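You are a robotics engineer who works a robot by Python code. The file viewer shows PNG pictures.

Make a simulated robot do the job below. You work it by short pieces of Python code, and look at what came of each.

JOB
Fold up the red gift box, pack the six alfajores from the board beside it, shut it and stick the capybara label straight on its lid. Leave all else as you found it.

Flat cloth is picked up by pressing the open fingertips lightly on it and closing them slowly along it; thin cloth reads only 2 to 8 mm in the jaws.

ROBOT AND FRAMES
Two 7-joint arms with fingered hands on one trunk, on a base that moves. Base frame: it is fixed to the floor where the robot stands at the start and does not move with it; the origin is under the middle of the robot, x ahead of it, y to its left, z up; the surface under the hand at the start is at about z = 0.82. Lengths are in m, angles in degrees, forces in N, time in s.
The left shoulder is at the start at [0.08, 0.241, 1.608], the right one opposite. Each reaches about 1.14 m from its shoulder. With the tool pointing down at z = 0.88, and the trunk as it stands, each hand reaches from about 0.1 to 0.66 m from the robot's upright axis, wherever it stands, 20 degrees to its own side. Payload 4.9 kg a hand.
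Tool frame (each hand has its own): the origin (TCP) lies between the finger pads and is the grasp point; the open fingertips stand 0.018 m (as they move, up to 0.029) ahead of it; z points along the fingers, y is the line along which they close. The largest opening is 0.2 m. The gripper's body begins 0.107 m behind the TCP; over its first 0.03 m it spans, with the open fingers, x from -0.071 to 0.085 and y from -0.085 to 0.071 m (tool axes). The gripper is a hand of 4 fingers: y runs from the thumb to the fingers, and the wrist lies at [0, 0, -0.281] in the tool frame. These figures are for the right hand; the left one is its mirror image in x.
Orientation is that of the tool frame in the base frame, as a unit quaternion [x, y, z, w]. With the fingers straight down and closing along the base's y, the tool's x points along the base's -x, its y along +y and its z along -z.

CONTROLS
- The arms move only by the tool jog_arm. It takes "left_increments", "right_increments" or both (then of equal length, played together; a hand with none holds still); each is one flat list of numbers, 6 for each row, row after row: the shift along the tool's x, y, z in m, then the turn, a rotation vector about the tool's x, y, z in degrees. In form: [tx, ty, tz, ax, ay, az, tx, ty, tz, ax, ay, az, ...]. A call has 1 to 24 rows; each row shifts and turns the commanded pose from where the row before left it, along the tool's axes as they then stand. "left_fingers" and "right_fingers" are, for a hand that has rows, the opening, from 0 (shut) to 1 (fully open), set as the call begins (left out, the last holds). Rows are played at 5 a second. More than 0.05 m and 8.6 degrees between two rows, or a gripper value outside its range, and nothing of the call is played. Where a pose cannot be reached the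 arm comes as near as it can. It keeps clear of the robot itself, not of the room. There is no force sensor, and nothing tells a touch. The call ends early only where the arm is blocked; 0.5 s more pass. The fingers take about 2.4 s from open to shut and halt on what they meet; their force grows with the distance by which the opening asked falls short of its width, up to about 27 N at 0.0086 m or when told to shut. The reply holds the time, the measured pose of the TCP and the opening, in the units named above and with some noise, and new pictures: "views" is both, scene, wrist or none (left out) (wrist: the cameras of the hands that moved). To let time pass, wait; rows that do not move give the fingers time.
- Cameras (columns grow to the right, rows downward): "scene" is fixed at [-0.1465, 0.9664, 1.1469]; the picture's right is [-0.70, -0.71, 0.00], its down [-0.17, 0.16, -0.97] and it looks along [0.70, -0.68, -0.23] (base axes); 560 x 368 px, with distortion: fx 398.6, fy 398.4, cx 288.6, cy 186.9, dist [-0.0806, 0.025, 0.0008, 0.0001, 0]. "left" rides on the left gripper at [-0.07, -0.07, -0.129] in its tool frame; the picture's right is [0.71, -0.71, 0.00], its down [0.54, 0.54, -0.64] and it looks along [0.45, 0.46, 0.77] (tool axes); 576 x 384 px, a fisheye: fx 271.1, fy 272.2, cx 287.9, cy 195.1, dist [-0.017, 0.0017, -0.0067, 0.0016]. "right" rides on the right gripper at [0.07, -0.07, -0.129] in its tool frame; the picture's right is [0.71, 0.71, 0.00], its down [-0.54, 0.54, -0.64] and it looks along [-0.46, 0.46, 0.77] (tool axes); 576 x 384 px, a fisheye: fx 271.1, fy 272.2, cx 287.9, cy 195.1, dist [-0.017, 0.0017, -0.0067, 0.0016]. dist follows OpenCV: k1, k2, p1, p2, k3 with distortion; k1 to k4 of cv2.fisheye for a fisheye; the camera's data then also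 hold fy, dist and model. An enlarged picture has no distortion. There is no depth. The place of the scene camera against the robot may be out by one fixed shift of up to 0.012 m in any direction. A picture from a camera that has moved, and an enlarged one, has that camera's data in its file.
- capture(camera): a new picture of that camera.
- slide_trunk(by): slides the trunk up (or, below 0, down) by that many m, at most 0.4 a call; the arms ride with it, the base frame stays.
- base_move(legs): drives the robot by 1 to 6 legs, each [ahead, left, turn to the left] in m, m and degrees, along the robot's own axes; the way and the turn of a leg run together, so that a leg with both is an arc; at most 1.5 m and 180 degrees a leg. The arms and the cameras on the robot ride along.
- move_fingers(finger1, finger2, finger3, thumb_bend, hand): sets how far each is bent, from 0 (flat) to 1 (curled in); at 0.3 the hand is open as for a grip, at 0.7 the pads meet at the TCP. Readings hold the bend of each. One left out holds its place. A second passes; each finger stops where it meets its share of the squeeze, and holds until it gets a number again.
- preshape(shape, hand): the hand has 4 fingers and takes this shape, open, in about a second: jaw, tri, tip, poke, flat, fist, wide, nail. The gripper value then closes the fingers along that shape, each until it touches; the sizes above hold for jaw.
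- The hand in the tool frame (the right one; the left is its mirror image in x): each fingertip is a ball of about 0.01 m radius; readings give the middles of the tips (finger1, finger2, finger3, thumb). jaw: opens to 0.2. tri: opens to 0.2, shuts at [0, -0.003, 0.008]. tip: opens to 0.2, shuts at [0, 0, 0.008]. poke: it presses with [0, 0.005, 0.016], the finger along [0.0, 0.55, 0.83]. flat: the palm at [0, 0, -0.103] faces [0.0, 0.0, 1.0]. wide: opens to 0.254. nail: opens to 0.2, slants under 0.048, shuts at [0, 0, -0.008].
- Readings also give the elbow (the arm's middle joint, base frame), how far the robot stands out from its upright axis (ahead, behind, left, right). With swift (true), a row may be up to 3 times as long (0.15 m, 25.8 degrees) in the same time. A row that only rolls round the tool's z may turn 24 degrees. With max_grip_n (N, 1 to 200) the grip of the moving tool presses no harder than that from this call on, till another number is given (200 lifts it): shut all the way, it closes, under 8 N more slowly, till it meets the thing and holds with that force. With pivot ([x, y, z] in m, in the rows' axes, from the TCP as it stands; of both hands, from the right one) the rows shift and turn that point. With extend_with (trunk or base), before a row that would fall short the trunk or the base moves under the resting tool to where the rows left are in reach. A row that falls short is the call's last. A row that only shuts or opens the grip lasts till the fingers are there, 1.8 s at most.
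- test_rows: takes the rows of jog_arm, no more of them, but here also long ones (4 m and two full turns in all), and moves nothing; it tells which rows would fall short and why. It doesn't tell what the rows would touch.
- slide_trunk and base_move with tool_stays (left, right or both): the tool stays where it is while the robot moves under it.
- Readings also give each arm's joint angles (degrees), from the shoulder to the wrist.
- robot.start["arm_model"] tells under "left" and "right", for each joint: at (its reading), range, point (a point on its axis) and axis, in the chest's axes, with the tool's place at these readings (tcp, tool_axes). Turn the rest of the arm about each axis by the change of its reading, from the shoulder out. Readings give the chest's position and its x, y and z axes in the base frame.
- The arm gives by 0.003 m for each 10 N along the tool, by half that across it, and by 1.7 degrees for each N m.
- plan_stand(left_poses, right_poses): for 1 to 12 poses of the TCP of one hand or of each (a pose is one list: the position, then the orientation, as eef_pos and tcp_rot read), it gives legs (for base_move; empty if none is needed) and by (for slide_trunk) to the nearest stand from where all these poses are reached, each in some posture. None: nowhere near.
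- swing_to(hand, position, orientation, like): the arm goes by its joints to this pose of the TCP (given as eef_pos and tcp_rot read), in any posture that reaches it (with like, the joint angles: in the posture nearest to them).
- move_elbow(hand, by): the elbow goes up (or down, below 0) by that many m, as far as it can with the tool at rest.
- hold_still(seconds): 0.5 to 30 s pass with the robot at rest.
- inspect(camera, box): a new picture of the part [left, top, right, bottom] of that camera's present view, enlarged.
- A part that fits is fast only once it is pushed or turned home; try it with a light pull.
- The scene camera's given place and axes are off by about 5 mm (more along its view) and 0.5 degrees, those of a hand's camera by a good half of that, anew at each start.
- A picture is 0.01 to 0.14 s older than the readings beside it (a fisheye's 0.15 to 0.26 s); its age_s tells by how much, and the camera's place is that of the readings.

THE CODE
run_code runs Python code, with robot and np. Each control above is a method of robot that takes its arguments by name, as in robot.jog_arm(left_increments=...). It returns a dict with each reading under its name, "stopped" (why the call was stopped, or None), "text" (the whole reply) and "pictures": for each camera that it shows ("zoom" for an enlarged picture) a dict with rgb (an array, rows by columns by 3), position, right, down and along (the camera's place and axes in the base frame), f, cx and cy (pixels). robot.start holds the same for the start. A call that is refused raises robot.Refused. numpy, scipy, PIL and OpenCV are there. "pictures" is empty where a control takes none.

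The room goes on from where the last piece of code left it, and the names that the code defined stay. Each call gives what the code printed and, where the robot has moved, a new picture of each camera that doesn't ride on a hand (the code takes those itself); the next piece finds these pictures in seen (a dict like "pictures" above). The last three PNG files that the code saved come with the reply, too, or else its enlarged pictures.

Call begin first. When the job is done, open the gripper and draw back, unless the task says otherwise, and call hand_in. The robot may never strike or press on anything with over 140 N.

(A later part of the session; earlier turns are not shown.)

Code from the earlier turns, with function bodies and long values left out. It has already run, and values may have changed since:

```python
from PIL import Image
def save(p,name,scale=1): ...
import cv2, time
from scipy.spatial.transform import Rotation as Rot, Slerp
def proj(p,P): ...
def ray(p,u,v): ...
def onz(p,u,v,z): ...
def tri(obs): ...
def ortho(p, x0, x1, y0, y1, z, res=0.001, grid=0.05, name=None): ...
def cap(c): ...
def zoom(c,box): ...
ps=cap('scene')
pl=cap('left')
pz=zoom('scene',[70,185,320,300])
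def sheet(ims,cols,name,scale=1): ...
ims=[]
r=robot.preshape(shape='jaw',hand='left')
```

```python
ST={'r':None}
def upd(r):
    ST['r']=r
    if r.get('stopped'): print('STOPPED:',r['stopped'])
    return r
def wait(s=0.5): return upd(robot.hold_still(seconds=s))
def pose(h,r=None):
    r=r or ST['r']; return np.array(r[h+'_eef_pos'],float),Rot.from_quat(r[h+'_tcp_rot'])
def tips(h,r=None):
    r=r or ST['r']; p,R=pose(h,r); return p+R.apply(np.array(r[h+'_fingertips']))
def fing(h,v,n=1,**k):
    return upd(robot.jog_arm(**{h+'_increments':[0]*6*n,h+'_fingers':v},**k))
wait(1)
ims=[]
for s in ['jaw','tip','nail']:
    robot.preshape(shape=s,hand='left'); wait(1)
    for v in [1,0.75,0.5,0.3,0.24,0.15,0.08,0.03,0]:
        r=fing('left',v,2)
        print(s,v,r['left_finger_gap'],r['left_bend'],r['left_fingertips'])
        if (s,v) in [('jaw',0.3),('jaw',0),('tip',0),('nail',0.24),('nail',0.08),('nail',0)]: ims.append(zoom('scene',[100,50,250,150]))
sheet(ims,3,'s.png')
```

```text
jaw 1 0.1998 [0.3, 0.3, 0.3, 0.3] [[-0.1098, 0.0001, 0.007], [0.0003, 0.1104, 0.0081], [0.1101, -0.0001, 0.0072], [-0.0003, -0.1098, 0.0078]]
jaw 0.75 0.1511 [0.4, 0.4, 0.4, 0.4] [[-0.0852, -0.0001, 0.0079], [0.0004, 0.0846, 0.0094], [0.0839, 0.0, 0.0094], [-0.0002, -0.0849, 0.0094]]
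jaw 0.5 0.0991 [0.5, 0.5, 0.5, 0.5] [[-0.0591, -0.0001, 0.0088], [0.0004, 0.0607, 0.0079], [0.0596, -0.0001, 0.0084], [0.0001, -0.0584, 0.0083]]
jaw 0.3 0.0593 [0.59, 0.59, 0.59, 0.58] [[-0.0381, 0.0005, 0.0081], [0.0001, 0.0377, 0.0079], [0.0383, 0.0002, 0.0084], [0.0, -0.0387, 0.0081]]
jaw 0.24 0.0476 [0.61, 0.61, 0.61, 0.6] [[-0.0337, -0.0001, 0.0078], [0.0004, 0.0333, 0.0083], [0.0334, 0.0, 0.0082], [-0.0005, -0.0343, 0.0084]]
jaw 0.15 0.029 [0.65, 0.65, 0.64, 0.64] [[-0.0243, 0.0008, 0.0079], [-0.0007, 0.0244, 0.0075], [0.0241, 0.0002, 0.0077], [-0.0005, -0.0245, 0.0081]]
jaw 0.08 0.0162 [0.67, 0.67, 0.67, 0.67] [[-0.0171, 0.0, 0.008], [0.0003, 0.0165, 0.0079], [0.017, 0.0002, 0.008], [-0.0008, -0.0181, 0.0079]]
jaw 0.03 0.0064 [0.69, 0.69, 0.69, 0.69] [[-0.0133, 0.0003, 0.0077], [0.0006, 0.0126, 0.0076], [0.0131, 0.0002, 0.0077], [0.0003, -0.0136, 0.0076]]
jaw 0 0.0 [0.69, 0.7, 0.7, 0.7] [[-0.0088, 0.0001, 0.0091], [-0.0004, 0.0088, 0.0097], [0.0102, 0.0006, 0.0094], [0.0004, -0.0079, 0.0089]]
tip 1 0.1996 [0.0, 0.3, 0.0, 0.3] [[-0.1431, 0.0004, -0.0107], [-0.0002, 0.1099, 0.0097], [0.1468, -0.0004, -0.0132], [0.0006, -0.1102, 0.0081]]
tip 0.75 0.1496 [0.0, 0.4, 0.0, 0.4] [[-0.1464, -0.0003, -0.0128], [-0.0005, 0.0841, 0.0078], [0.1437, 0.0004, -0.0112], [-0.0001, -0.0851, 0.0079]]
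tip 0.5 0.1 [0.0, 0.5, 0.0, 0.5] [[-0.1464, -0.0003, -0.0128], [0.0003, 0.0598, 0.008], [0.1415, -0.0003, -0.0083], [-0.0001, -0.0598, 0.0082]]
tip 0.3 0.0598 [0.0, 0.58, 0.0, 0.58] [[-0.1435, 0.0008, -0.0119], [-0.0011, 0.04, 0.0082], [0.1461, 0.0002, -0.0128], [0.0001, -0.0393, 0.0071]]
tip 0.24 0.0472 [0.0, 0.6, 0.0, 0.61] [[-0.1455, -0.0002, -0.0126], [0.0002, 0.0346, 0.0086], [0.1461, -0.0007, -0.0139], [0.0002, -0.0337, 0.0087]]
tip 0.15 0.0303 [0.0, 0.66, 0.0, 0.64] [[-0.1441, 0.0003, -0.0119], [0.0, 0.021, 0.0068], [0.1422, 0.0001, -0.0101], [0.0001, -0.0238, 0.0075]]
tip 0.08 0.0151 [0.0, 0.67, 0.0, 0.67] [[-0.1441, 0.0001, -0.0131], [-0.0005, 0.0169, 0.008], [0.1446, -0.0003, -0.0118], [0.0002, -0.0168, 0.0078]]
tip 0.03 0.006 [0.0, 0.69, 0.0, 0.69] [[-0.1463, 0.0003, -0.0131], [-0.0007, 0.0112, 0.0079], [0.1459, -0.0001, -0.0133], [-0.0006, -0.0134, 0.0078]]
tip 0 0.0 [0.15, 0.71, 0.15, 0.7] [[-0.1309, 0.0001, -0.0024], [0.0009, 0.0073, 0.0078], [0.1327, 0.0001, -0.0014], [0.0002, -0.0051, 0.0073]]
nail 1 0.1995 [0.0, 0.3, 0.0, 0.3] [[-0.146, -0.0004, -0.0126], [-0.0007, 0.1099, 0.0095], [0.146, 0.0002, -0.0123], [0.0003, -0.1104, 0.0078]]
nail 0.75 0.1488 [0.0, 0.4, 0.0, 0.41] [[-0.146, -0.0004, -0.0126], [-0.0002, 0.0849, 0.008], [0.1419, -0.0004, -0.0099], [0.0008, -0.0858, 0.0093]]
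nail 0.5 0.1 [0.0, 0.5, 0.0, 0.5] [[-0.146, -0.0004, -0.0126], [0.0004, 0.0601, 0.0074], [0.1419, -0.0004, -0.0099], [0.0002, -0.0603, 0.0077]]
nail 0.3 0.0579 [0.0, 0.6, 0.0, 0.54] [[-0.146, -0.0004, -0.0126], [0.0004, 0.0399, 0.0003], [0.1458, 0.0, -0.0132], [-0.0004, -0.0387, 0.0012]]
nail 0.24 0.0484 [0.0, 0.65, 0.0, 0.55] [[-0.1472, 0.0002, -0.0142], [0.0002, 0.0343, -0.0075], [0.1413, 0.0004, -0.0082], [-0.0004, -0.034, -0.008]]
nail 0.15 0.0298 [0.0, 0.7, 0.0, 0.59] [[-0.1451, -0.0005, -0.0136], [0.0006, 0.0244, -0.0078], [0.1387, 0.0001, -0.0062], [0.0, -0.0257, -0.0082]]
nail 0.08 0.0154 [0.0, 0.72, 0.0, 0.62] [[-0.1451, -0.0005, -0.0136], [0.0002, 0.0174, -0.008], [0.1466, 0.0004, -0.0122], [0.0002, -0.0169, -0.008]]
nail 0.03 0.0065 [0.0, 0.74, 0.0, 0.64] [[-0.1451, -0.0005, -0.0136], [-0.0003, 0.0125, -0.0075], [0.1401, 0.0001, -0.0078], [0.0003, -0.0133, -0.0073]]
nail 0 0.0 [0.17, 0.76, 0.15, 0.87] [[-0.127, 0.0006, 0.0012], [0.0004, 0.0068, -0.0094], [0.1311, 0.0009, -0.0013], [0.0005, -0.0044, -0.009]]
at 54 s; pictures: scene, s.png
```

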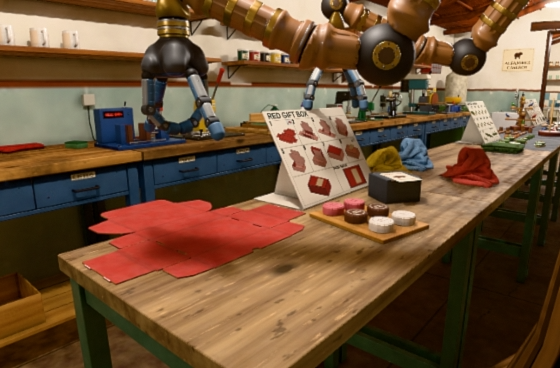

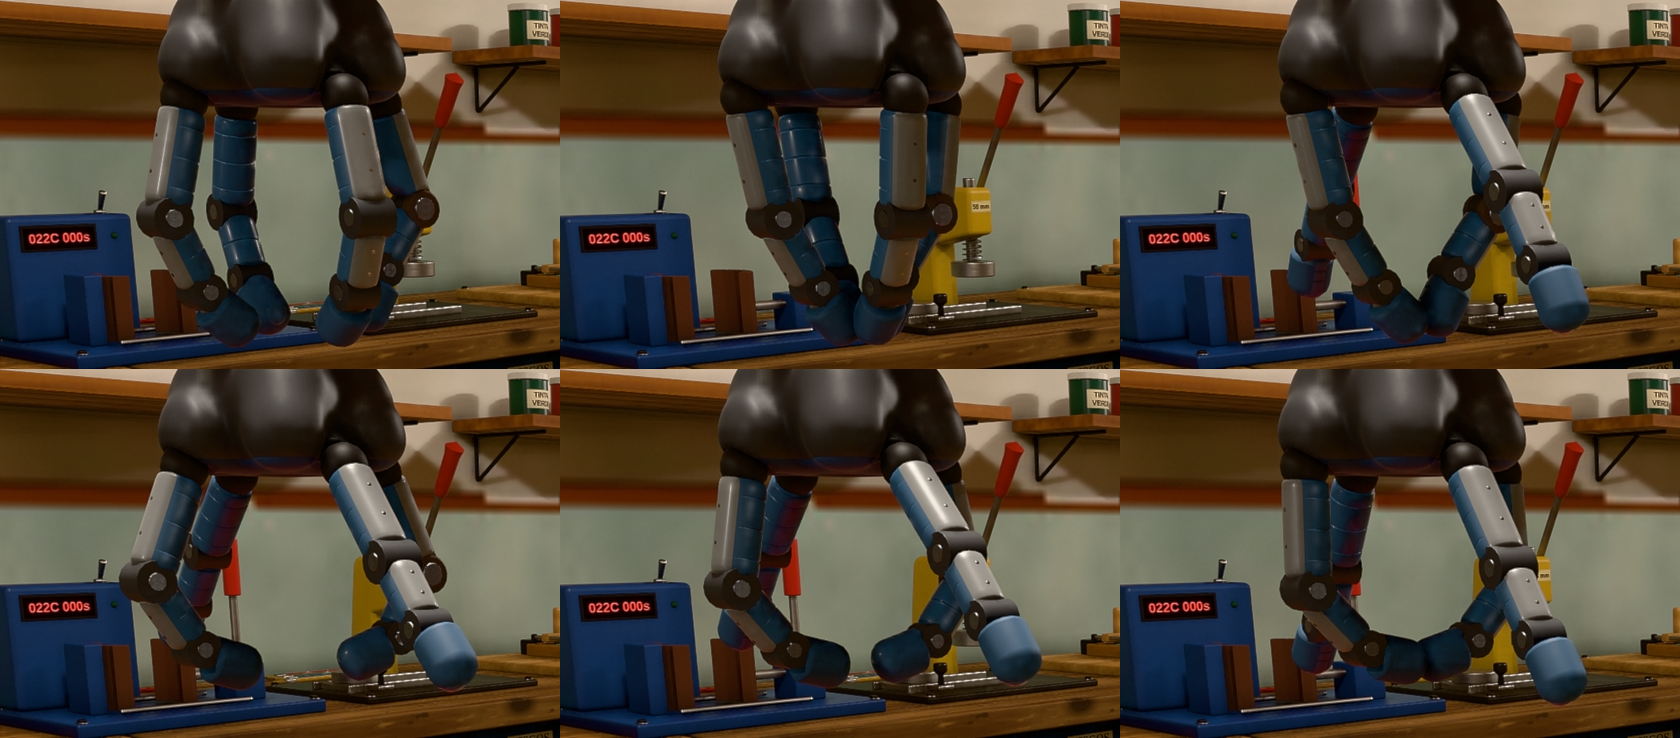

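```python
robot.preshape(shape='jaw',hand='left'); wait(1)
CMD={}
def sync(h=None):
    for k in ([h] if h else ['left','right']): CMD[k]=pose(k)
sync()
def path_rows(p0,R0,wps,step=0.03,ang=7.0):
    """wps: list of (p,R); returns list of absolute poses"""
    out=[]
    for p1,R1 in wps:
        p1=np.array(p1,float)
        d=np.linalg.norm(p1-p0);rv=(R0.inv()*R1).as_rotvec();a=np.degrees(np.linalg.norm(rv))
        n=max(1,int(np.ceil(max(d/step,a/ang)-1e-9)))
        for i in range(1,n+1): out.append((p0+(p1-p0)*i/n,R0*Rot.from_rotvec(rv*i/n)))
        p0,R0=p1,R1
    return out
def incs(p0,R0,poses):
    rows=[]
    for p,R in poses:
        rows+=list(R0.inv().apply(p-p0))+list((R0.inv()*R).as_rotvec(degrees=True));p0,R0=p,R
    return [float(x) for x in rows]
def play(P,quiet=False,**k):
    """P: dict hand-> list of absolute poses (equal length)"""
    n=len(next(iter(P.values())))
    for i in range(0,n,24):
        a={}
        for h in P: a[h+'_increments']=incs(*CMD[h],P[h][i:i+24])
        r=upd(robot.jog_arm(**a,**k))
        for h in P: CMD[h]=P[h][i:i+24][-1]
        bad=False
        for h in P:
            p,R=pose(h);e=p-CMD[h][0];ea=np.degrees((R*CMD[h][1].inv()).magnitude())
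            if r.get('stopped') or np.linalg.norm(e)>0.012 or ea>4:
                print('!!',h,'err',e,ea,r['text'][:400]); bad=True
        if bad:
            for h in P: sync(h)
            raise RuntimeError('move fell short')
    if not quiet:
        for h in P:
            p,R=pose(h);print(h,'at',p,'err mm',np.round((p-CMD[h][0])*1000,1),'deg %.1f'%np.degrees((R*CMD[h][1].inv()).magnitude()))
    return r
def go(h,p=None,R=None,step=0.03,ang=7.0,**k):
    p0,R0=CMD[h]
    return play({h:path_rows(p0,R0,[(p0 if p is None else p,R0 if R is None else R)],step,ang)},**k)
def gow(h,wps,step=0.03,ang=7.0,**k):
    return play({h:path_rows(*CMD[h],wps,step,ang)},**k)
def rel(h,d,**k): return go(h,CMD[h][0]+np.array(d,float),**k)
def test(h,wps):
    a={h+'_increments':incs(*CMD[h],[(np.array(p,float),R) for p,R in wps])}
    r=robot.test_rows(**a); return r['text']
DOWN=Rot.from_quat([0,1,0,0])
def Rz(a): return Rot.from_euler('z',a,degrees=True)
def Ry(a): return Rot.from_euler('y',a,degrees=True)
def Rx(a): return Rot.from_euler('x',a,degrees=True)
print(test('left',[([0.3,0.7,1.15],Ry(10)*Rz(30)*DOWN)]))
print(test('left',[([0.15,0.7,1.15],Ry(0)*Rz(60)*DOWN)]))
print(test('left',[([0.15,0.7,1.05],Ry(0)*Rz(90)*DOWN)]))
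```

```text
every row is in reach
left fingertips at the last pose, as now bent (base frame): [[0.392, 0.754, 1.128], [0.245, 0.793, 1.153], [0.205, 0.644, 1.16], [0.353, 0.604, 1.135]]
every row is in reach
left fingertips at the last pose, as now bent (base frame): [[0.205, 0.794, 1.144], [0.055, 0.754, 1.143], [0.095, 0.604, 1.144], [0.245, 0.644, 1.144]]
every row is in reach
left fingertips at the last pose, as now bent (base frame): [[0.15, 0.809, 1.044], [0.041, 0.699, 1.043], [0.15, 0.589, 1.044], [0.26, 0.699, 1.044]]
at 56 s; pictures: scene
```

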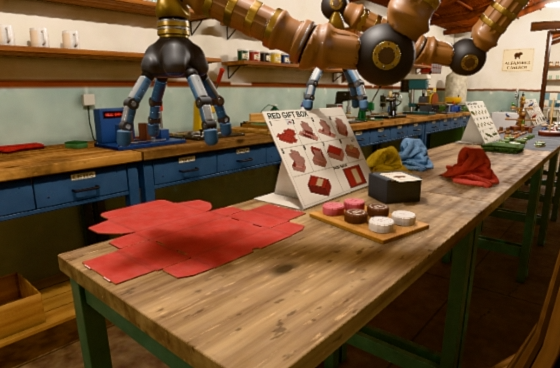

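```python
V=[]
go('left',[0.62,0.40,1.12],DOWN); wait(0.5); V.append(cap('left'))
go('left',[0.60,0.58,1.12],Rz(90)*DOWN); wait(0.5); V.append(cap('left'))
go('left',[0.2,0.7,1.15],Rz(90)*DOWN); wait(0.5); V.append(cap('left'))
go('left',[0.0,0.75,1.15],Rz(110)*DOWN); wait(0.5); V.append(cap('left'))
sheet(V,2,'s.png',1.4)
print(ST['r']['text'])
```

```text
left at [0.62   0.3964 1.1208] err mm [ 0.  -3.6  0.8] deg 0.3
left at [0.6017 0.5786 1.122 ] err mm [ 1.7 -1.4  2. ] deg 0.1
left at [0.1991 0.7025 1.1506] err mm [-0.9  2.5  0.6] deg 0.0
left at [-0.0032  0.7493  1.1504] err mm [-3.2 -0.7  0.4] deg 0.5
time: 70.4
left_eef_pos: [-0.0035, 0.7491, 1.1503]
left_tcp_rot: [0.819, -0.574, 0.002, 0.001]
left_finger_gap: 0.1993
left_shape: jaw
left_bend: [0.3, 0.3, 0.3, 0.3]
left_fingertips: [[-0.1097, -0.0004, 0.0082], [0.0009, 0.1088, 0.0079], [0.1101, 0.0002, 0.0082], [0.0, -0.1097, 0.0079]]
left_joint angles: [41.6, 60.2, 92.4, 113.2, -61.5, -99.7, 46.9]
left_elbow: [0.3426, 0.529, 1.384]
right_eef_pos: [0.6384, 0.0091, 1.1064]
right_tcp_rot: [0.001, 1.0, -0.001, -0.001]
right_finger_gap: 0.1999
right_shape: jaw
right_bend: [0.3, 0.3, 0.3, 0.3]
right_fingertips: [[0.1085, 0.0005, 0.008], [0.0007, 0.1086, 0.0077], [-0.1084, -0.0001, 0.0076], [-0.0003, -0.1098, 0.0078]]
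right_joint angles: [8.6, 32.1, -46.1, 94.2, 25.0, -115.3, -46.0]
right_elbow: [0.3423, -0.2506, 1.2475]
trunk travel left (down, up): [-0.626, 0.214]
robot x, y, heading: [0.0034, 0.0017, -0.1]
stands out: [0.759, 0.3, 0.867, 0.326]
chest position: [0.0042, 0.0034, 1.6078]
chest axes: [[1.0, 0.0001, -0.0031], [-0.0001, 1.0, -0.0025], [0.0031, 0.0025, 1.0]]
at 70 s; pictures: scene, s.png
```

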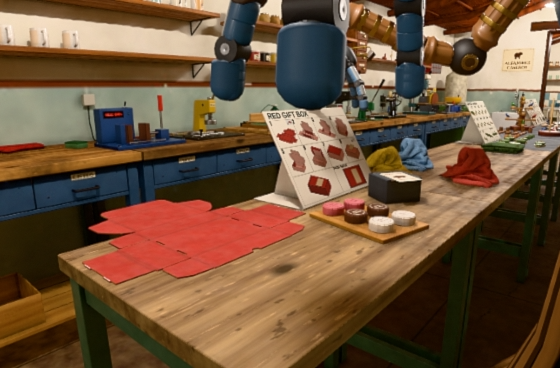

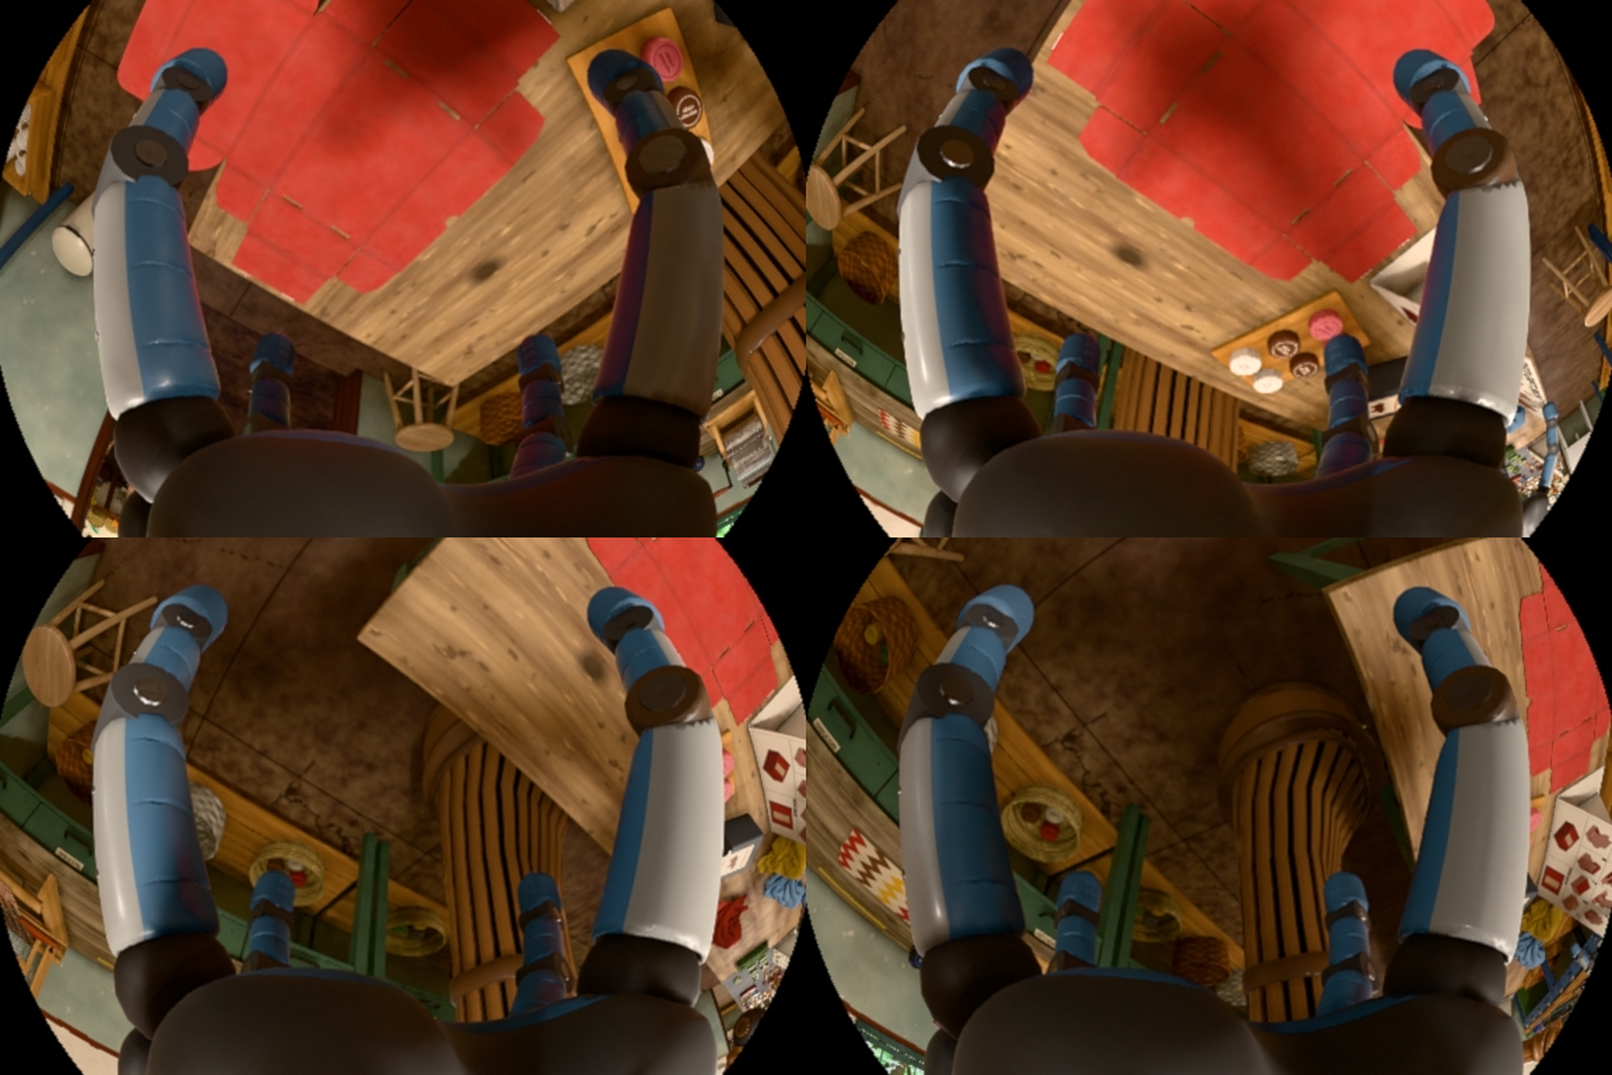

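```python
go('left',[-0.05,0.62,1.10],Rz(170)*DOWN); wait(0.5); V.append(cap('left'))
save(V[-1],'a.png',2)
ortho(V[-1],-0.7,0.7,-0.5,1.2,0.0,res=0.002,grid=0.1,name='o1.png')
ortho(V[-2],-0.7,0.7,-0.5,1.2,0.0,res=0.002,grid=0.1,name='o2.png');
print(ST['r']['left_joint angles'])
```

```text
left at [-0.051   0.6204  1.0998] err mm [-1.   0.4 -0.2] deg 0.4
[41.9, 65.0, 110.8, 127.1, -57.6, -90.2, 86.3]
at 73 s; pictures: scene, a.png, o1.png, o2.png
```

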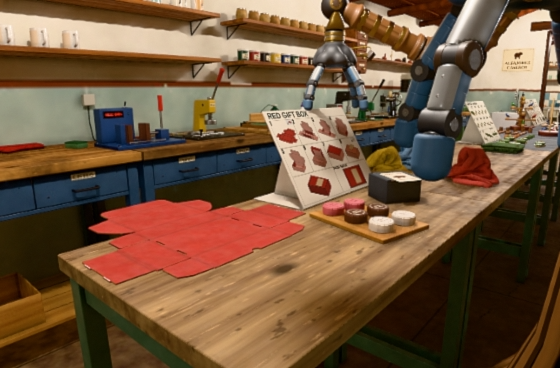

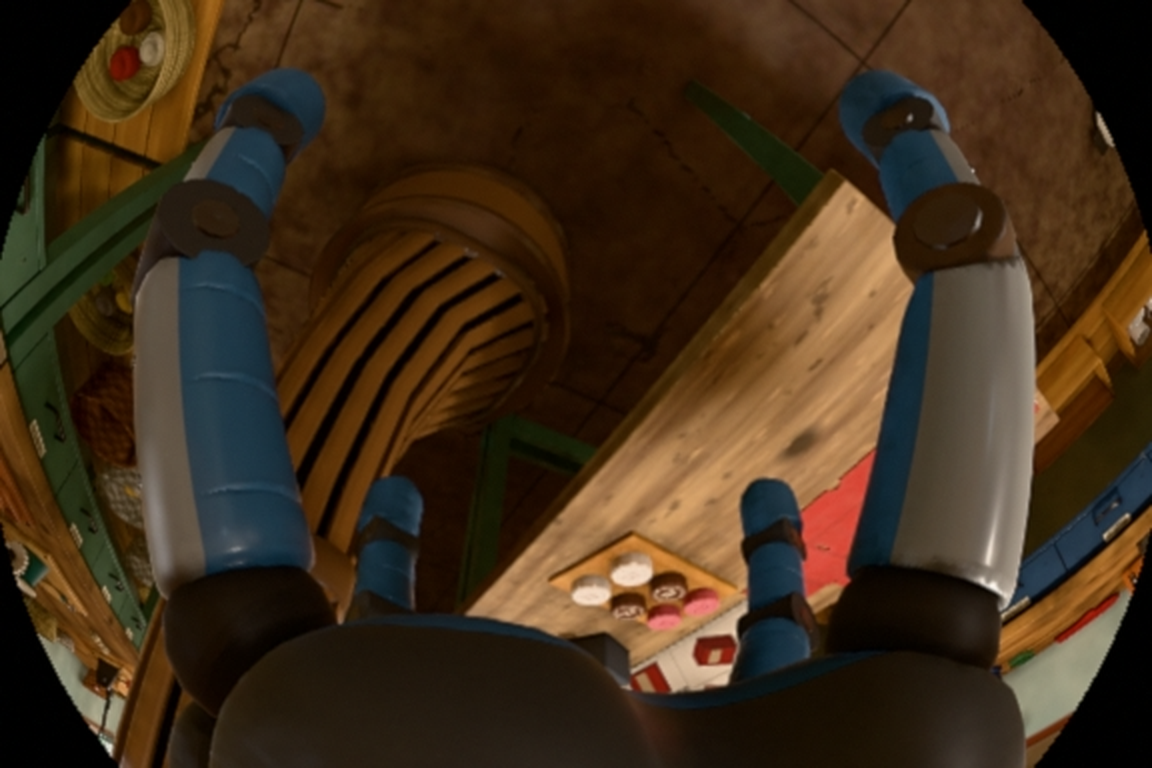

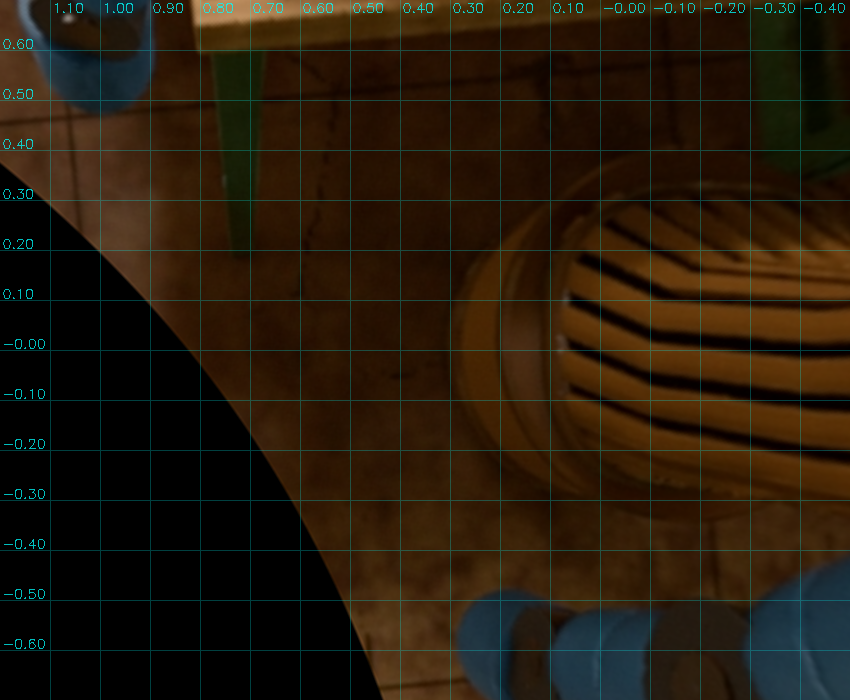

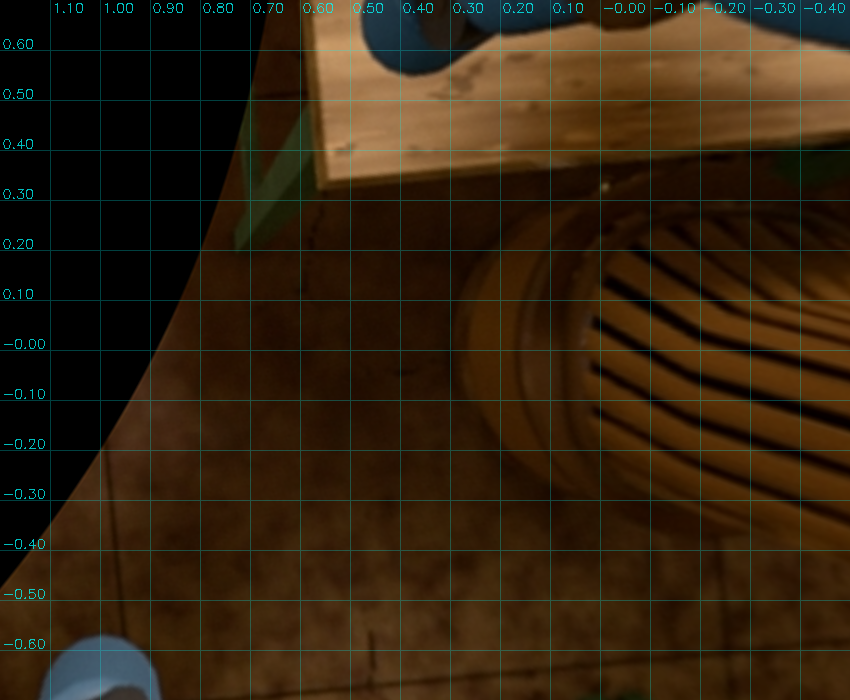

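```python
gow('left',[([0.15,0.62,1.15],Rz(90)*DOWN),([0.40,0.42,1.15],Rz(20)*DOWN)])
gow('right',[([0.60,0.0,1.16],DOWN),([0.40,-0.15,1.16],DOWN)])
r=upd(robot.base_move(legs=[[-0.02,0.41,5.0]])); print(r['text']); wait(1); sync()
```

```text
left at [0.3977 0.4193 1.1513] err mm [-2.3 -0.7  1.3] deg 0.1
right at [ 0.3991 -0.1542  1.1578] err mm [-0.9 -4.2 -2.2] deg 0.2
time: 83.8
left_eef_pos: [0.3214, 0.8554, 1.1529]
left_tcp_rot: [-0.217, 0.976, 0.002, 0.001]
left_finger_gap: 0.1993
left_shape: jaw
left_bend: [0.3, 0.3, 0.3, 0.3]
left_fingertips: [[-0.1097, -0.0004, 0.0082], [0.0009, 0.1088, 0.0079], [0.1101, 0.0002, 0.0082], [0.0, -0.1097, 0.0079]]
left_joint angles: [-41.2, 66.0, 108.3, 136.0, -60.4, -95.3, 12.8]
left_elbow: [0.3705, 0.4452, 1.4139]
right_eef_pos: [0.3732, 0.2854, 1.158]
right_tcp_rot: [-0.043, 0.999, 0.002, -0.001]
right_finger_gap: 0.1999
right_shape: jaw
right_bend: [0.3, 0.3, 0.3, 0.3]
right_fingertips: [[0.1085, 0.0005, 0.008], [0.0007, 0.1086, 0.0077], [-0.1084, -0.0001, 0.0076], [-0.0003, -0.1098, 0.0078]]
right_joint angles: [59.2, 62.9, -109.4, 141.0, 58.2, -99.6, -6.2]
right_elbow: [0.3225, -0.1228, 1.3943]
trunk travel left (down, up): [-0.627, 0.213]
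robot x, y, heading: [-0.0373, 0.4046, 5.1]
stands out: [0.519, 0.3, 0.532, 0.643]
chest position: [-0.0319, 0.4023, 1.6086]
chest axes: [[0.9963, 0.0863, -0.0036], [-0.0863, 0.9963, 0.0028], [0.0038, -0.0025, 1.0]]
at 85 s; pictures: scene
```

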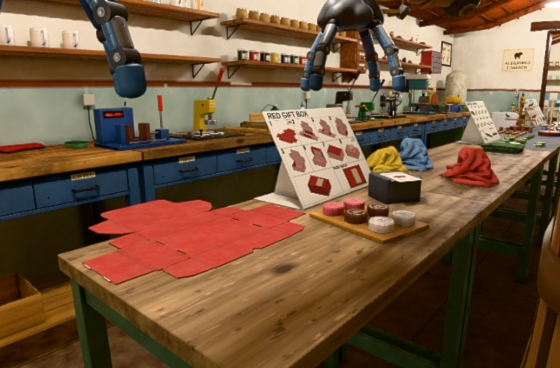

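```python
from scipy.optimize import least_squares
AM=robot.start['arm_model']
def chest(r=None):
    r=r or ST['r']; A=np.array(r['chest axes']); return np.array(r['chest position']),Rot.from_matrix(A.T)
def fk(h,q,r=None,pts=False):
    m=AM[h];R=Rot.identity();t=np.zeros(3);P=[]
    for i in range(7):
        a=np.array(m['axis'][i]);a=a/np.linalg.norm(a);c=np.array(m['point'][i])
        P.append(R.apply(c)+t)
        Ri=Rot.from_rotvec(a*np.radians(q[i]-m['at'][i]))
        t=t+R.apply(c-Ri.apply(c));R=R*Ri
    p=R.apply(m['tcp'])+t;Rt=R*Rot.from_matrix(np.array(m['tool_axes']).T)
    cp,cR=chest(r)
    if pts: return cp+cR.apply(p),cR*Rt,cp+cR.apply(np.array(P))
    return cp+cR.apply(p),cR*Rt
for h in ['left','right']:
    p,R,P=fk(h,ST['r'][h+'_joint angles'],pts=True); print(p,pose(h)[0],np.degrees((R*pose(h)[1].inv()).magnitude()),P[3],ST['r'][h+'_elbow'])
print(ST['r']['chest axes'])
```

```text
[0.3179 0.8559 1.1546] [0.3225 0.8573 1.1514] 0.1692641594440198 [0.3695 0.4437 1.4162] [0.3668, 0.446, 1.417]
[0.3685 0.2863 1.1607] [0.3736 0.2889 1.1581] 0.3532360444717186 [ 0.3237 -0.1244  1.3925] [0.3246, -0.122, 1.3942]
[[0.9963, 0.0863, -0.0037], [-0.0863, 0.9963, 0.0009], [0.0037, -0.0006, 1.0]]
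at 85 s; pictures: none, as the robot has not moved
```

```python
LIM=np.array(AM['left']['range'])
def ik(h,p,R,q0,w=0.02,r=None):
    q0=np.clip(np.array(q0,float),LIM[:,0]+1,LIM[:,1]-1)
    def f(q):
        pp,RR=fk(h,q,r)
        return np.r_[(pp-p)*100,(RR*R.inv()).as_rotvec()*30,w*np.radians(q-q0)]
    s=least_squares(f,q0,bounds=(LIM[:,0],LIM[:,1]),max_nfev=60)
    return s.x,np.linalg.norm(s.fun[:6])
def iks(h,p,R,r=None,show=True):
    sg=1 if h=='left' else -1; out=[]
    for j3 in [-100,-60,-30,0,30,60,100]:
        for j6 in [-90]:
            q,e=ik(h,np.array(p,float),R,[10,30,j3,100,-j3*0.5,j6,0],r=r)
            P=fk(h,q,r,True)[2]; mg=np.min(np.minimum(q-LIM[:,0],LIM[:,1]-q))
            out.append((q,e,P[3],mg))
            if show: print(h,np.round(q),'e %.2f'%e,'elbow',np.round(P[3],2),'margin %.0f'%mg)
    return out
o=iks('left',[0.5,0.62,0.85],Rz(5)*DOWN); o=iks('right',[0.5,0.35,0.85],Rz(5)*DOWN)
o=iks('left',[0.45,0.70,1.05],Rz(5)*DOWN); o=iks('right',[0.45,0.3,1.1],Rz(5)*DOWN)
```

```text
left [  23.   77. -147.   92.   57.  -37. -172.] e 2.96 elbow [0.41 0.83 1.48] margin 0
left [ 28.   4. -39.  88.   3. -91. 101.] e 0.00 elbow [0.09 0.66 1.17] margin 24
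left [ 13.   3. -23.  88.   1. -91. 100.] e 0.00 elbow [0.09 0.66 1.17] margin 24
left [ -9.   3.   1.  88.   0. -91.  99.] e 0.00 elbow [0.09 0.65 1.17] margin 24
left [-18.   3.  10.  88.  -0. -91.  98.] e 0.00 elbow [0.09 0.64 1.17] margin 24
left [-35.   4.  28.  88.  -2. -91.  97.] e 0.00 elbow [0.09 0.64 1.17] margin 24
left [-59.  60. 125.  88. -56. -59.  42.] e 0.00 elbow [0.27 0.37 1.36] margin 22
right [  42.   48. -116.   89.   45.  -70.  -25.] e 0.00 elbow [0.34 0.01 1.3 ] margin 31
right [ 45.   5. -68.  89.   5. -91. -68.] e 0.00 elbow [0.13 0.16 1.17] margin 24
right [ 13.   3. -32.  89.   1. -91. -71.] e 0.00 elbow [0.12 0.18 1.16] margin 24
right [ -3.   2. -15.  89.   1. -91. -72.] e 0.00 elbow [0.12 0.19 1.16] margin 24
right [-18.   2.   1.  89.  -0. -91. -73.] e 0.00 elbow [0.12 0.19 1.16] margin 24
right [-33.   2.  17.  89.  -1. -91. -73.] e 0.00 elbow [0.12 0.2  1.16] margin 24
right [-49.  76. 147. 100. -37. -44. 172.] e 9.29 elbow [0.33 0.5  1.47] margin 0
left [  34.  103. -147.  121.   61.  -36. -172.] e 2.06 elbow [0.38 0.91 1.68] margin 0
left [ 102.  -21.  -87.  118.  -23. -115.   64.] e 0.00 elbow [0.11 0.51 1.19] margin 0
left [ 102.  -22.  -86.  118.  -24. -115.   63.] e 0.00 elbow [0.11 0.51 1.19] margin 0
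left [ -99.  -21.   87.  118.   23. -115.  113.] e 0.00 elbow [0.07 0.8  1.19] margin 0
left [ -99.  -21.   87.  118.   23. -115.  113.] e 0.00 elbow [0.07 0.8  1.19] margin 0
left [ -99.  -21.   87.  118.   23. -115.  113.] e 0.00 elbow [0.07 0.8  1.19] margin 0
left [-62.  65. 114. 118. -57. -83.  27.] e 0.00 elbow [0.27 0.34 1.41] margin 29
right [  56.   58. -107.  126.   55.  -96.  -18.] e 0.00 elbow [ 0.33 -0.1   1.36] margin 19
right [  60.   47. -103.  126.   48. -105.  -25.] e 0.00 elbow [ 0.28 -0.07  1.3 ] margin 10
right [  89.  -34.  -83.  126.  -38. -115. -117.] e 0.00 elbow [0.08 0.42 1.24] margin 0
right [  89.  -34.  -83.  126.  -38. -115. -117.] e 0.00 elbow [0.08 0.42 1.24] margin 0
right [  89.  -34.  -83.  126.  -38. -115. -117.] e 0.00 elbow [0.08 0.42 1.24] margin 0
right [-107.  -28.   78.  128.   31. -115.  -44.] e 2.08 elbow [ 0.18 -0.    1.21] margin 0
right [-46. 110. 147. 131. -55. -37. 172.] e 3.59 elbow [0.35 0.49 1.73] margin 0
at 85 s; pictures: none, as the robot has not moved
```

```python
def shot(h):
    wait(0.6); p=cap(h); p['tool']=pose(h); p['cam']=h; return p
CV=[]
robot.preshape(shape='wide',hand='left'); robot.preshape(shape='wide',hand='right')
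go('right',[0.35,0.1,1.12],Rz(5)*DOWN)
for p,yaw in [([0.50,0.66,1.05],5),([0.58,0.42,1.05],-10),([0.45,0.45,1.05],-70),([0.50,0.55,1.02],-150),([0.55,0.62,1.02],-190)]:
    if yaw==-150: go('left',None,Rz(-110)*DOWN,quiet=True)
    go('left',p,Rz(yaw)*DOWN); CV.append(shot('left')); print(ST['r']['left_joint angles'])
sheet(CV,3,'s.png')
```

```text
right at [0.3466 0.1    1.1217] err mm [-3.4  0.   1.7] deg 0.2
left at [0.4986 0.659  1.0497] err mm [-1.4 -1.  -0.3] deg 0.6
[-62.7, 68.3, 112.4, 111.9, -61.0, -79.1, 33.6]
left at [0.5793 0.4219 1.0525] err mm [-0.7  1.9  2.5] deg 0.2
[-73.7, 72.5, 107.8, 91.6, -70.9, -73.5, 51.5]
left at [0.4501 0.4528 1.0515] err mm [0.1 2.8 1.5] deg 0.2
[-90.9, 64.6, 110.3, 113.0, -58.3, -83.1, -13.8]
left at [0.4997 0.5493 1.0209] err mm [-0.3 -0.7  0.9] deg 0.2
[-82.7, 42.7, 97.9, 107.6, -42.5, -97.6, -90.2]
left at [0.5522 0.6207 1.0214] err mm [2.2 0.7 1.4] deg 0.6
[-66.8, 34.1, 82.7, 101.0, -34.8, -103.3, -128.5]
at 105 s; pictures: scene, s.png
```

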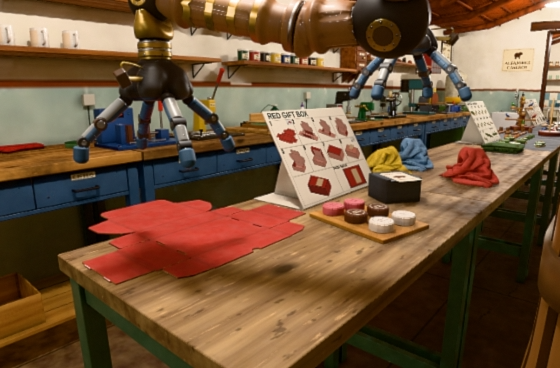

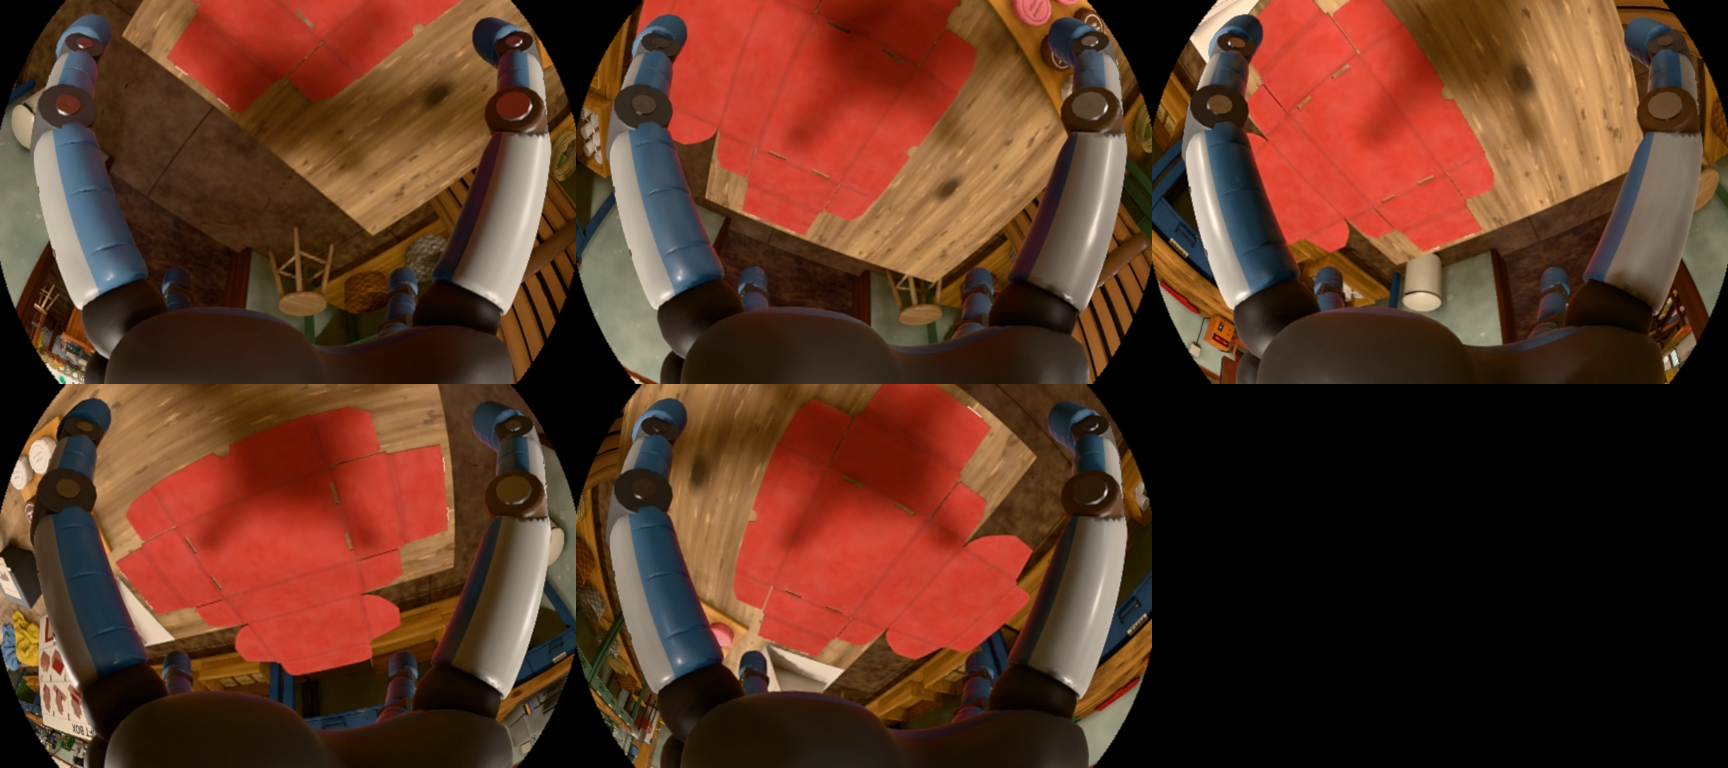

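```python
def swing(h,p,R,like=None):
    k={} if like is None else {'like':[float(x) for x in like]}
    r=upd(robot.swing_to(hand=h,position=[float(x) for x in p],orientation=[float(x) for x in R.as_quat()],**k)); wait(0.5); sync(h)
    print(h,'swung to',pose(h)[0],r[h+'_joint angles'],r[h+'_elbow'])
go('left',[0.68,0.52,1.0],Rz(-130)*DOWN); CV.append(shot('left'))
go('left',[0.50,0.75,1.05],Rz(-100)*DOWN)
o=iks('left',[0.42,0.92,1.03],Rz(-85)*DOWN)
```

```text
left at [0.6796 0.5198 1.0006] err mm [-0.4 -0.2  0.6] deg 0.3
left at [0.4986 0.7517 1.05  ] err mm [-1.4  1.7  0. ] deg 0.3
left [  87.   66. -112.  109.   60.  -78.   29.] e 0.00 elbow [0.04 1.05 1.41] margin 20
left [  73.   10.  -49.  109.    8. -115.  -21.] e 0.00 elbow [0.07 0.74 1.17] margin 0
left [  73.   10.  -49.  109.    8. -115.  -21.] e 0.00 elbow [0.07 0.74 1.17] margin 0
left [ -16.   10.   50.  109.   -8. -115.  -37.] e 0.00 elbow [0.13 0.66 1.17] margin 0
left [ -16.   10.   50.  109.   -8. -115.  -37.] e 0.00 elbow [0.13 0.66 1.17] margin 0
left [ -16.   10.   50.  109.   -8. -115.  -37.] e 0.00 elbow [0.13 0.66 1.17] margin 0
left [ -38.   29.   88.  109.  -31. -108.  -59.] e 0.00 elbow [0.23 0.56 1.22] margin 7
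at 110 s; pictures: scene
```

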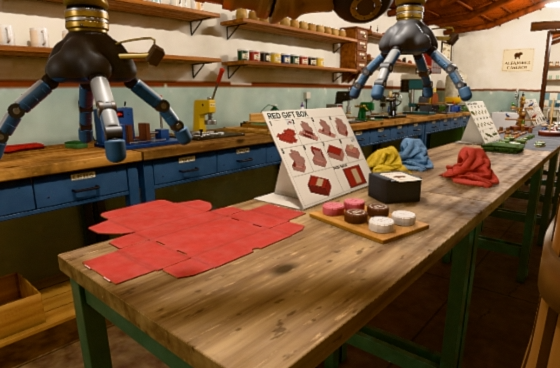

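```python
q,e=ik('left',np.array([0.45,0.90,1.05]),Rz(-85)*DOWN,[70,45,-90,110,45,-100,20]); print(q,e)
swing('left',[0.45,0.90,1.05],Rz(-85)*DOWN,q)
for p,yaw in [([0.45,0.40,1.08],5),([0.55,0.60,1.05],10),([0.48,0.56,1.05],70),([0.50,0.47,1.03],135),([0.55,0.42,1.05],180)]:
    go('right',p,Rz(yaw)*DOWN); CV.append(shot('right')); print(ST['r']['right_joint angles'])
sheet(CV[5:],3,'s.png')
```

```text
[ 88.3394  45.2858 -95.1072 108.2004  46.0025 -99.2069  18.3087] 0.0001386007163176646
left swung to [0.4505 0.9012 1.0501] [89.4, 43.4, -94.5, 109.5, 44.4, -100.8, 17.5] [0.0416, 0.9615, 1.2822]
right at [0.4483 0.4002 1.0806] err mm [-1.7  0.2  0.6] deg 0.2
[41.8, 55.4, -104.4, 119.4, 53.1, -95.6, -9.8]
right at [0.5482 0.5987 1.0505] err mm [-1.8 -1.3  0.5] deg 0.3
[7.7, 57.4, -87.9, 83.4, 57.2, -88.2, -19.5]
right at [0.4795 0.5603 1.0506] err mm [-0.5  0.3  0.6] deg 0.4
[14.5, 63.4, -101.6, 98.3, 61.4, -83.4, -66.5]
right at [0.4981 0.4702 1.0307] err mm [-1.9  0.2  0.7] deg 0.3
[23.0, 72.3, -114.1, 103.4, 65.6, -72.1, -131.8]
!! right err [-0.0073  0.0055  0.0002] 4.816190636243889 time: 136.7
left_eef_pos: [0.4506, 0.9023, 1.0502]
left_tcp_rot: [0.675, 0.738, -0.001, 0.002]
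left_finger_gap: 0.2537
left_shape: wide
left_bend: [0.11, 0.11, 0.11, 0.0]
left_fingertips: [[-0.1374, -0.0006, -0.0095], [0.0001, 0.138, -0.0089], [0.1386, 0.0002, -0.009], [-0.0001, -0.1374, -0.0128]]
left_joint angles: [89.7, 43.8, -95.2, 109.7, 44.6, -100.3, 17.9]
left_elbow: [0.037, 0.9614, 1.2852]
Traceback (most recent call last):
  File "code15", line 5, in <module>
    go('right',p,Rz(yaw)*DOWN); CV.append(shot('right')); print(ST['r']['right_joint angles'])
    ~~^^^^^^^^^^^^^^^^^^^^^^^^
  File "code7", line 44, in go
    return play({h:path_rows(p0,R0,[(p0 if p is None else p,R0 if R is None else R)],step,ang)},**k)
  File "code7", line 37, in play
    raise RuntimeError('move fell short')
RuntimeError: move fell short
at 137 s; pictures: scene
```

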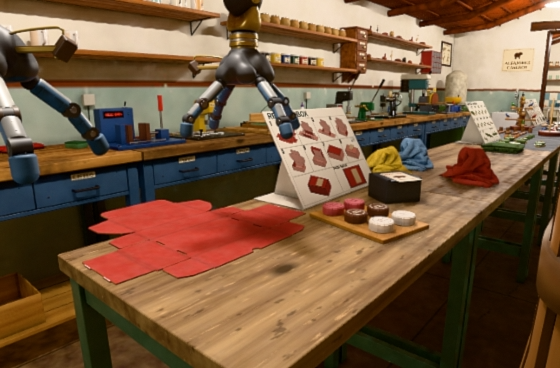

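```python
print(ST['r']['text'][380:])
CV.append(shot('right'))
go('right',[0.66,0.5,1.0],Rz(130)*DOWN); CV.append(shot('right'))
sheet([ortho(p,0.3,0.95,0.15,0.85,0.82,res=0.0015,grid=0.1) for p in CV],4,'s.png')
```

```text
037, 0.9614, 1.2852]
right_eef_pos: [0.5427, 0.4255, 1.0502]
right_tcp_rot: [0.999, -0.042, 0.0, 0.001]
right_finger_gap: 0.2533
right_shape: wide
right_bend: [0.11, 0.11, 0.11, 0.0]
right_fingertips: [[0.139, 0.0008, -0.0096], [0.0003, 0.1389, -0.0091], [-0.138, -0.0007, -0.0095], [-0.0002, -0.1371, -0.0119]]
right_joint angles: [10.3, 99.2, -139.8, 102.4, 89.1, -39.6, -172.0]
right_elbow: [0.5111, 0.1575, 1.6493]
right hand out of reach, approached as far as the arm can: row 7 (row 7: joint 7 at its end (1 is at the shoulder); short by 0.007 m and 5.0 degrees)
right joints allow a turn about the tool's z of: [340.0, 0.0]
trunk travel left (down, up): [-0.627, 0.213]
robot x, y, heading: [-0.0373, 0.4051, 5.1]
stands out: [0.73, 0.3, 0.638, 0.37]
chest position: [-0.0323, 0.4104, 1.6117]
chest axes: [[0.9963, 0.0864, -0.0041], [-0.0864, 0.9963, -0.0014], [0.0039, 0.0018, 1.0]]
right at [0.6603 0.5003 0.9994] err mm [ 0.3  0.3 -0.6] deg 0.4
at 140 s; pictures: scene, s.png
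```

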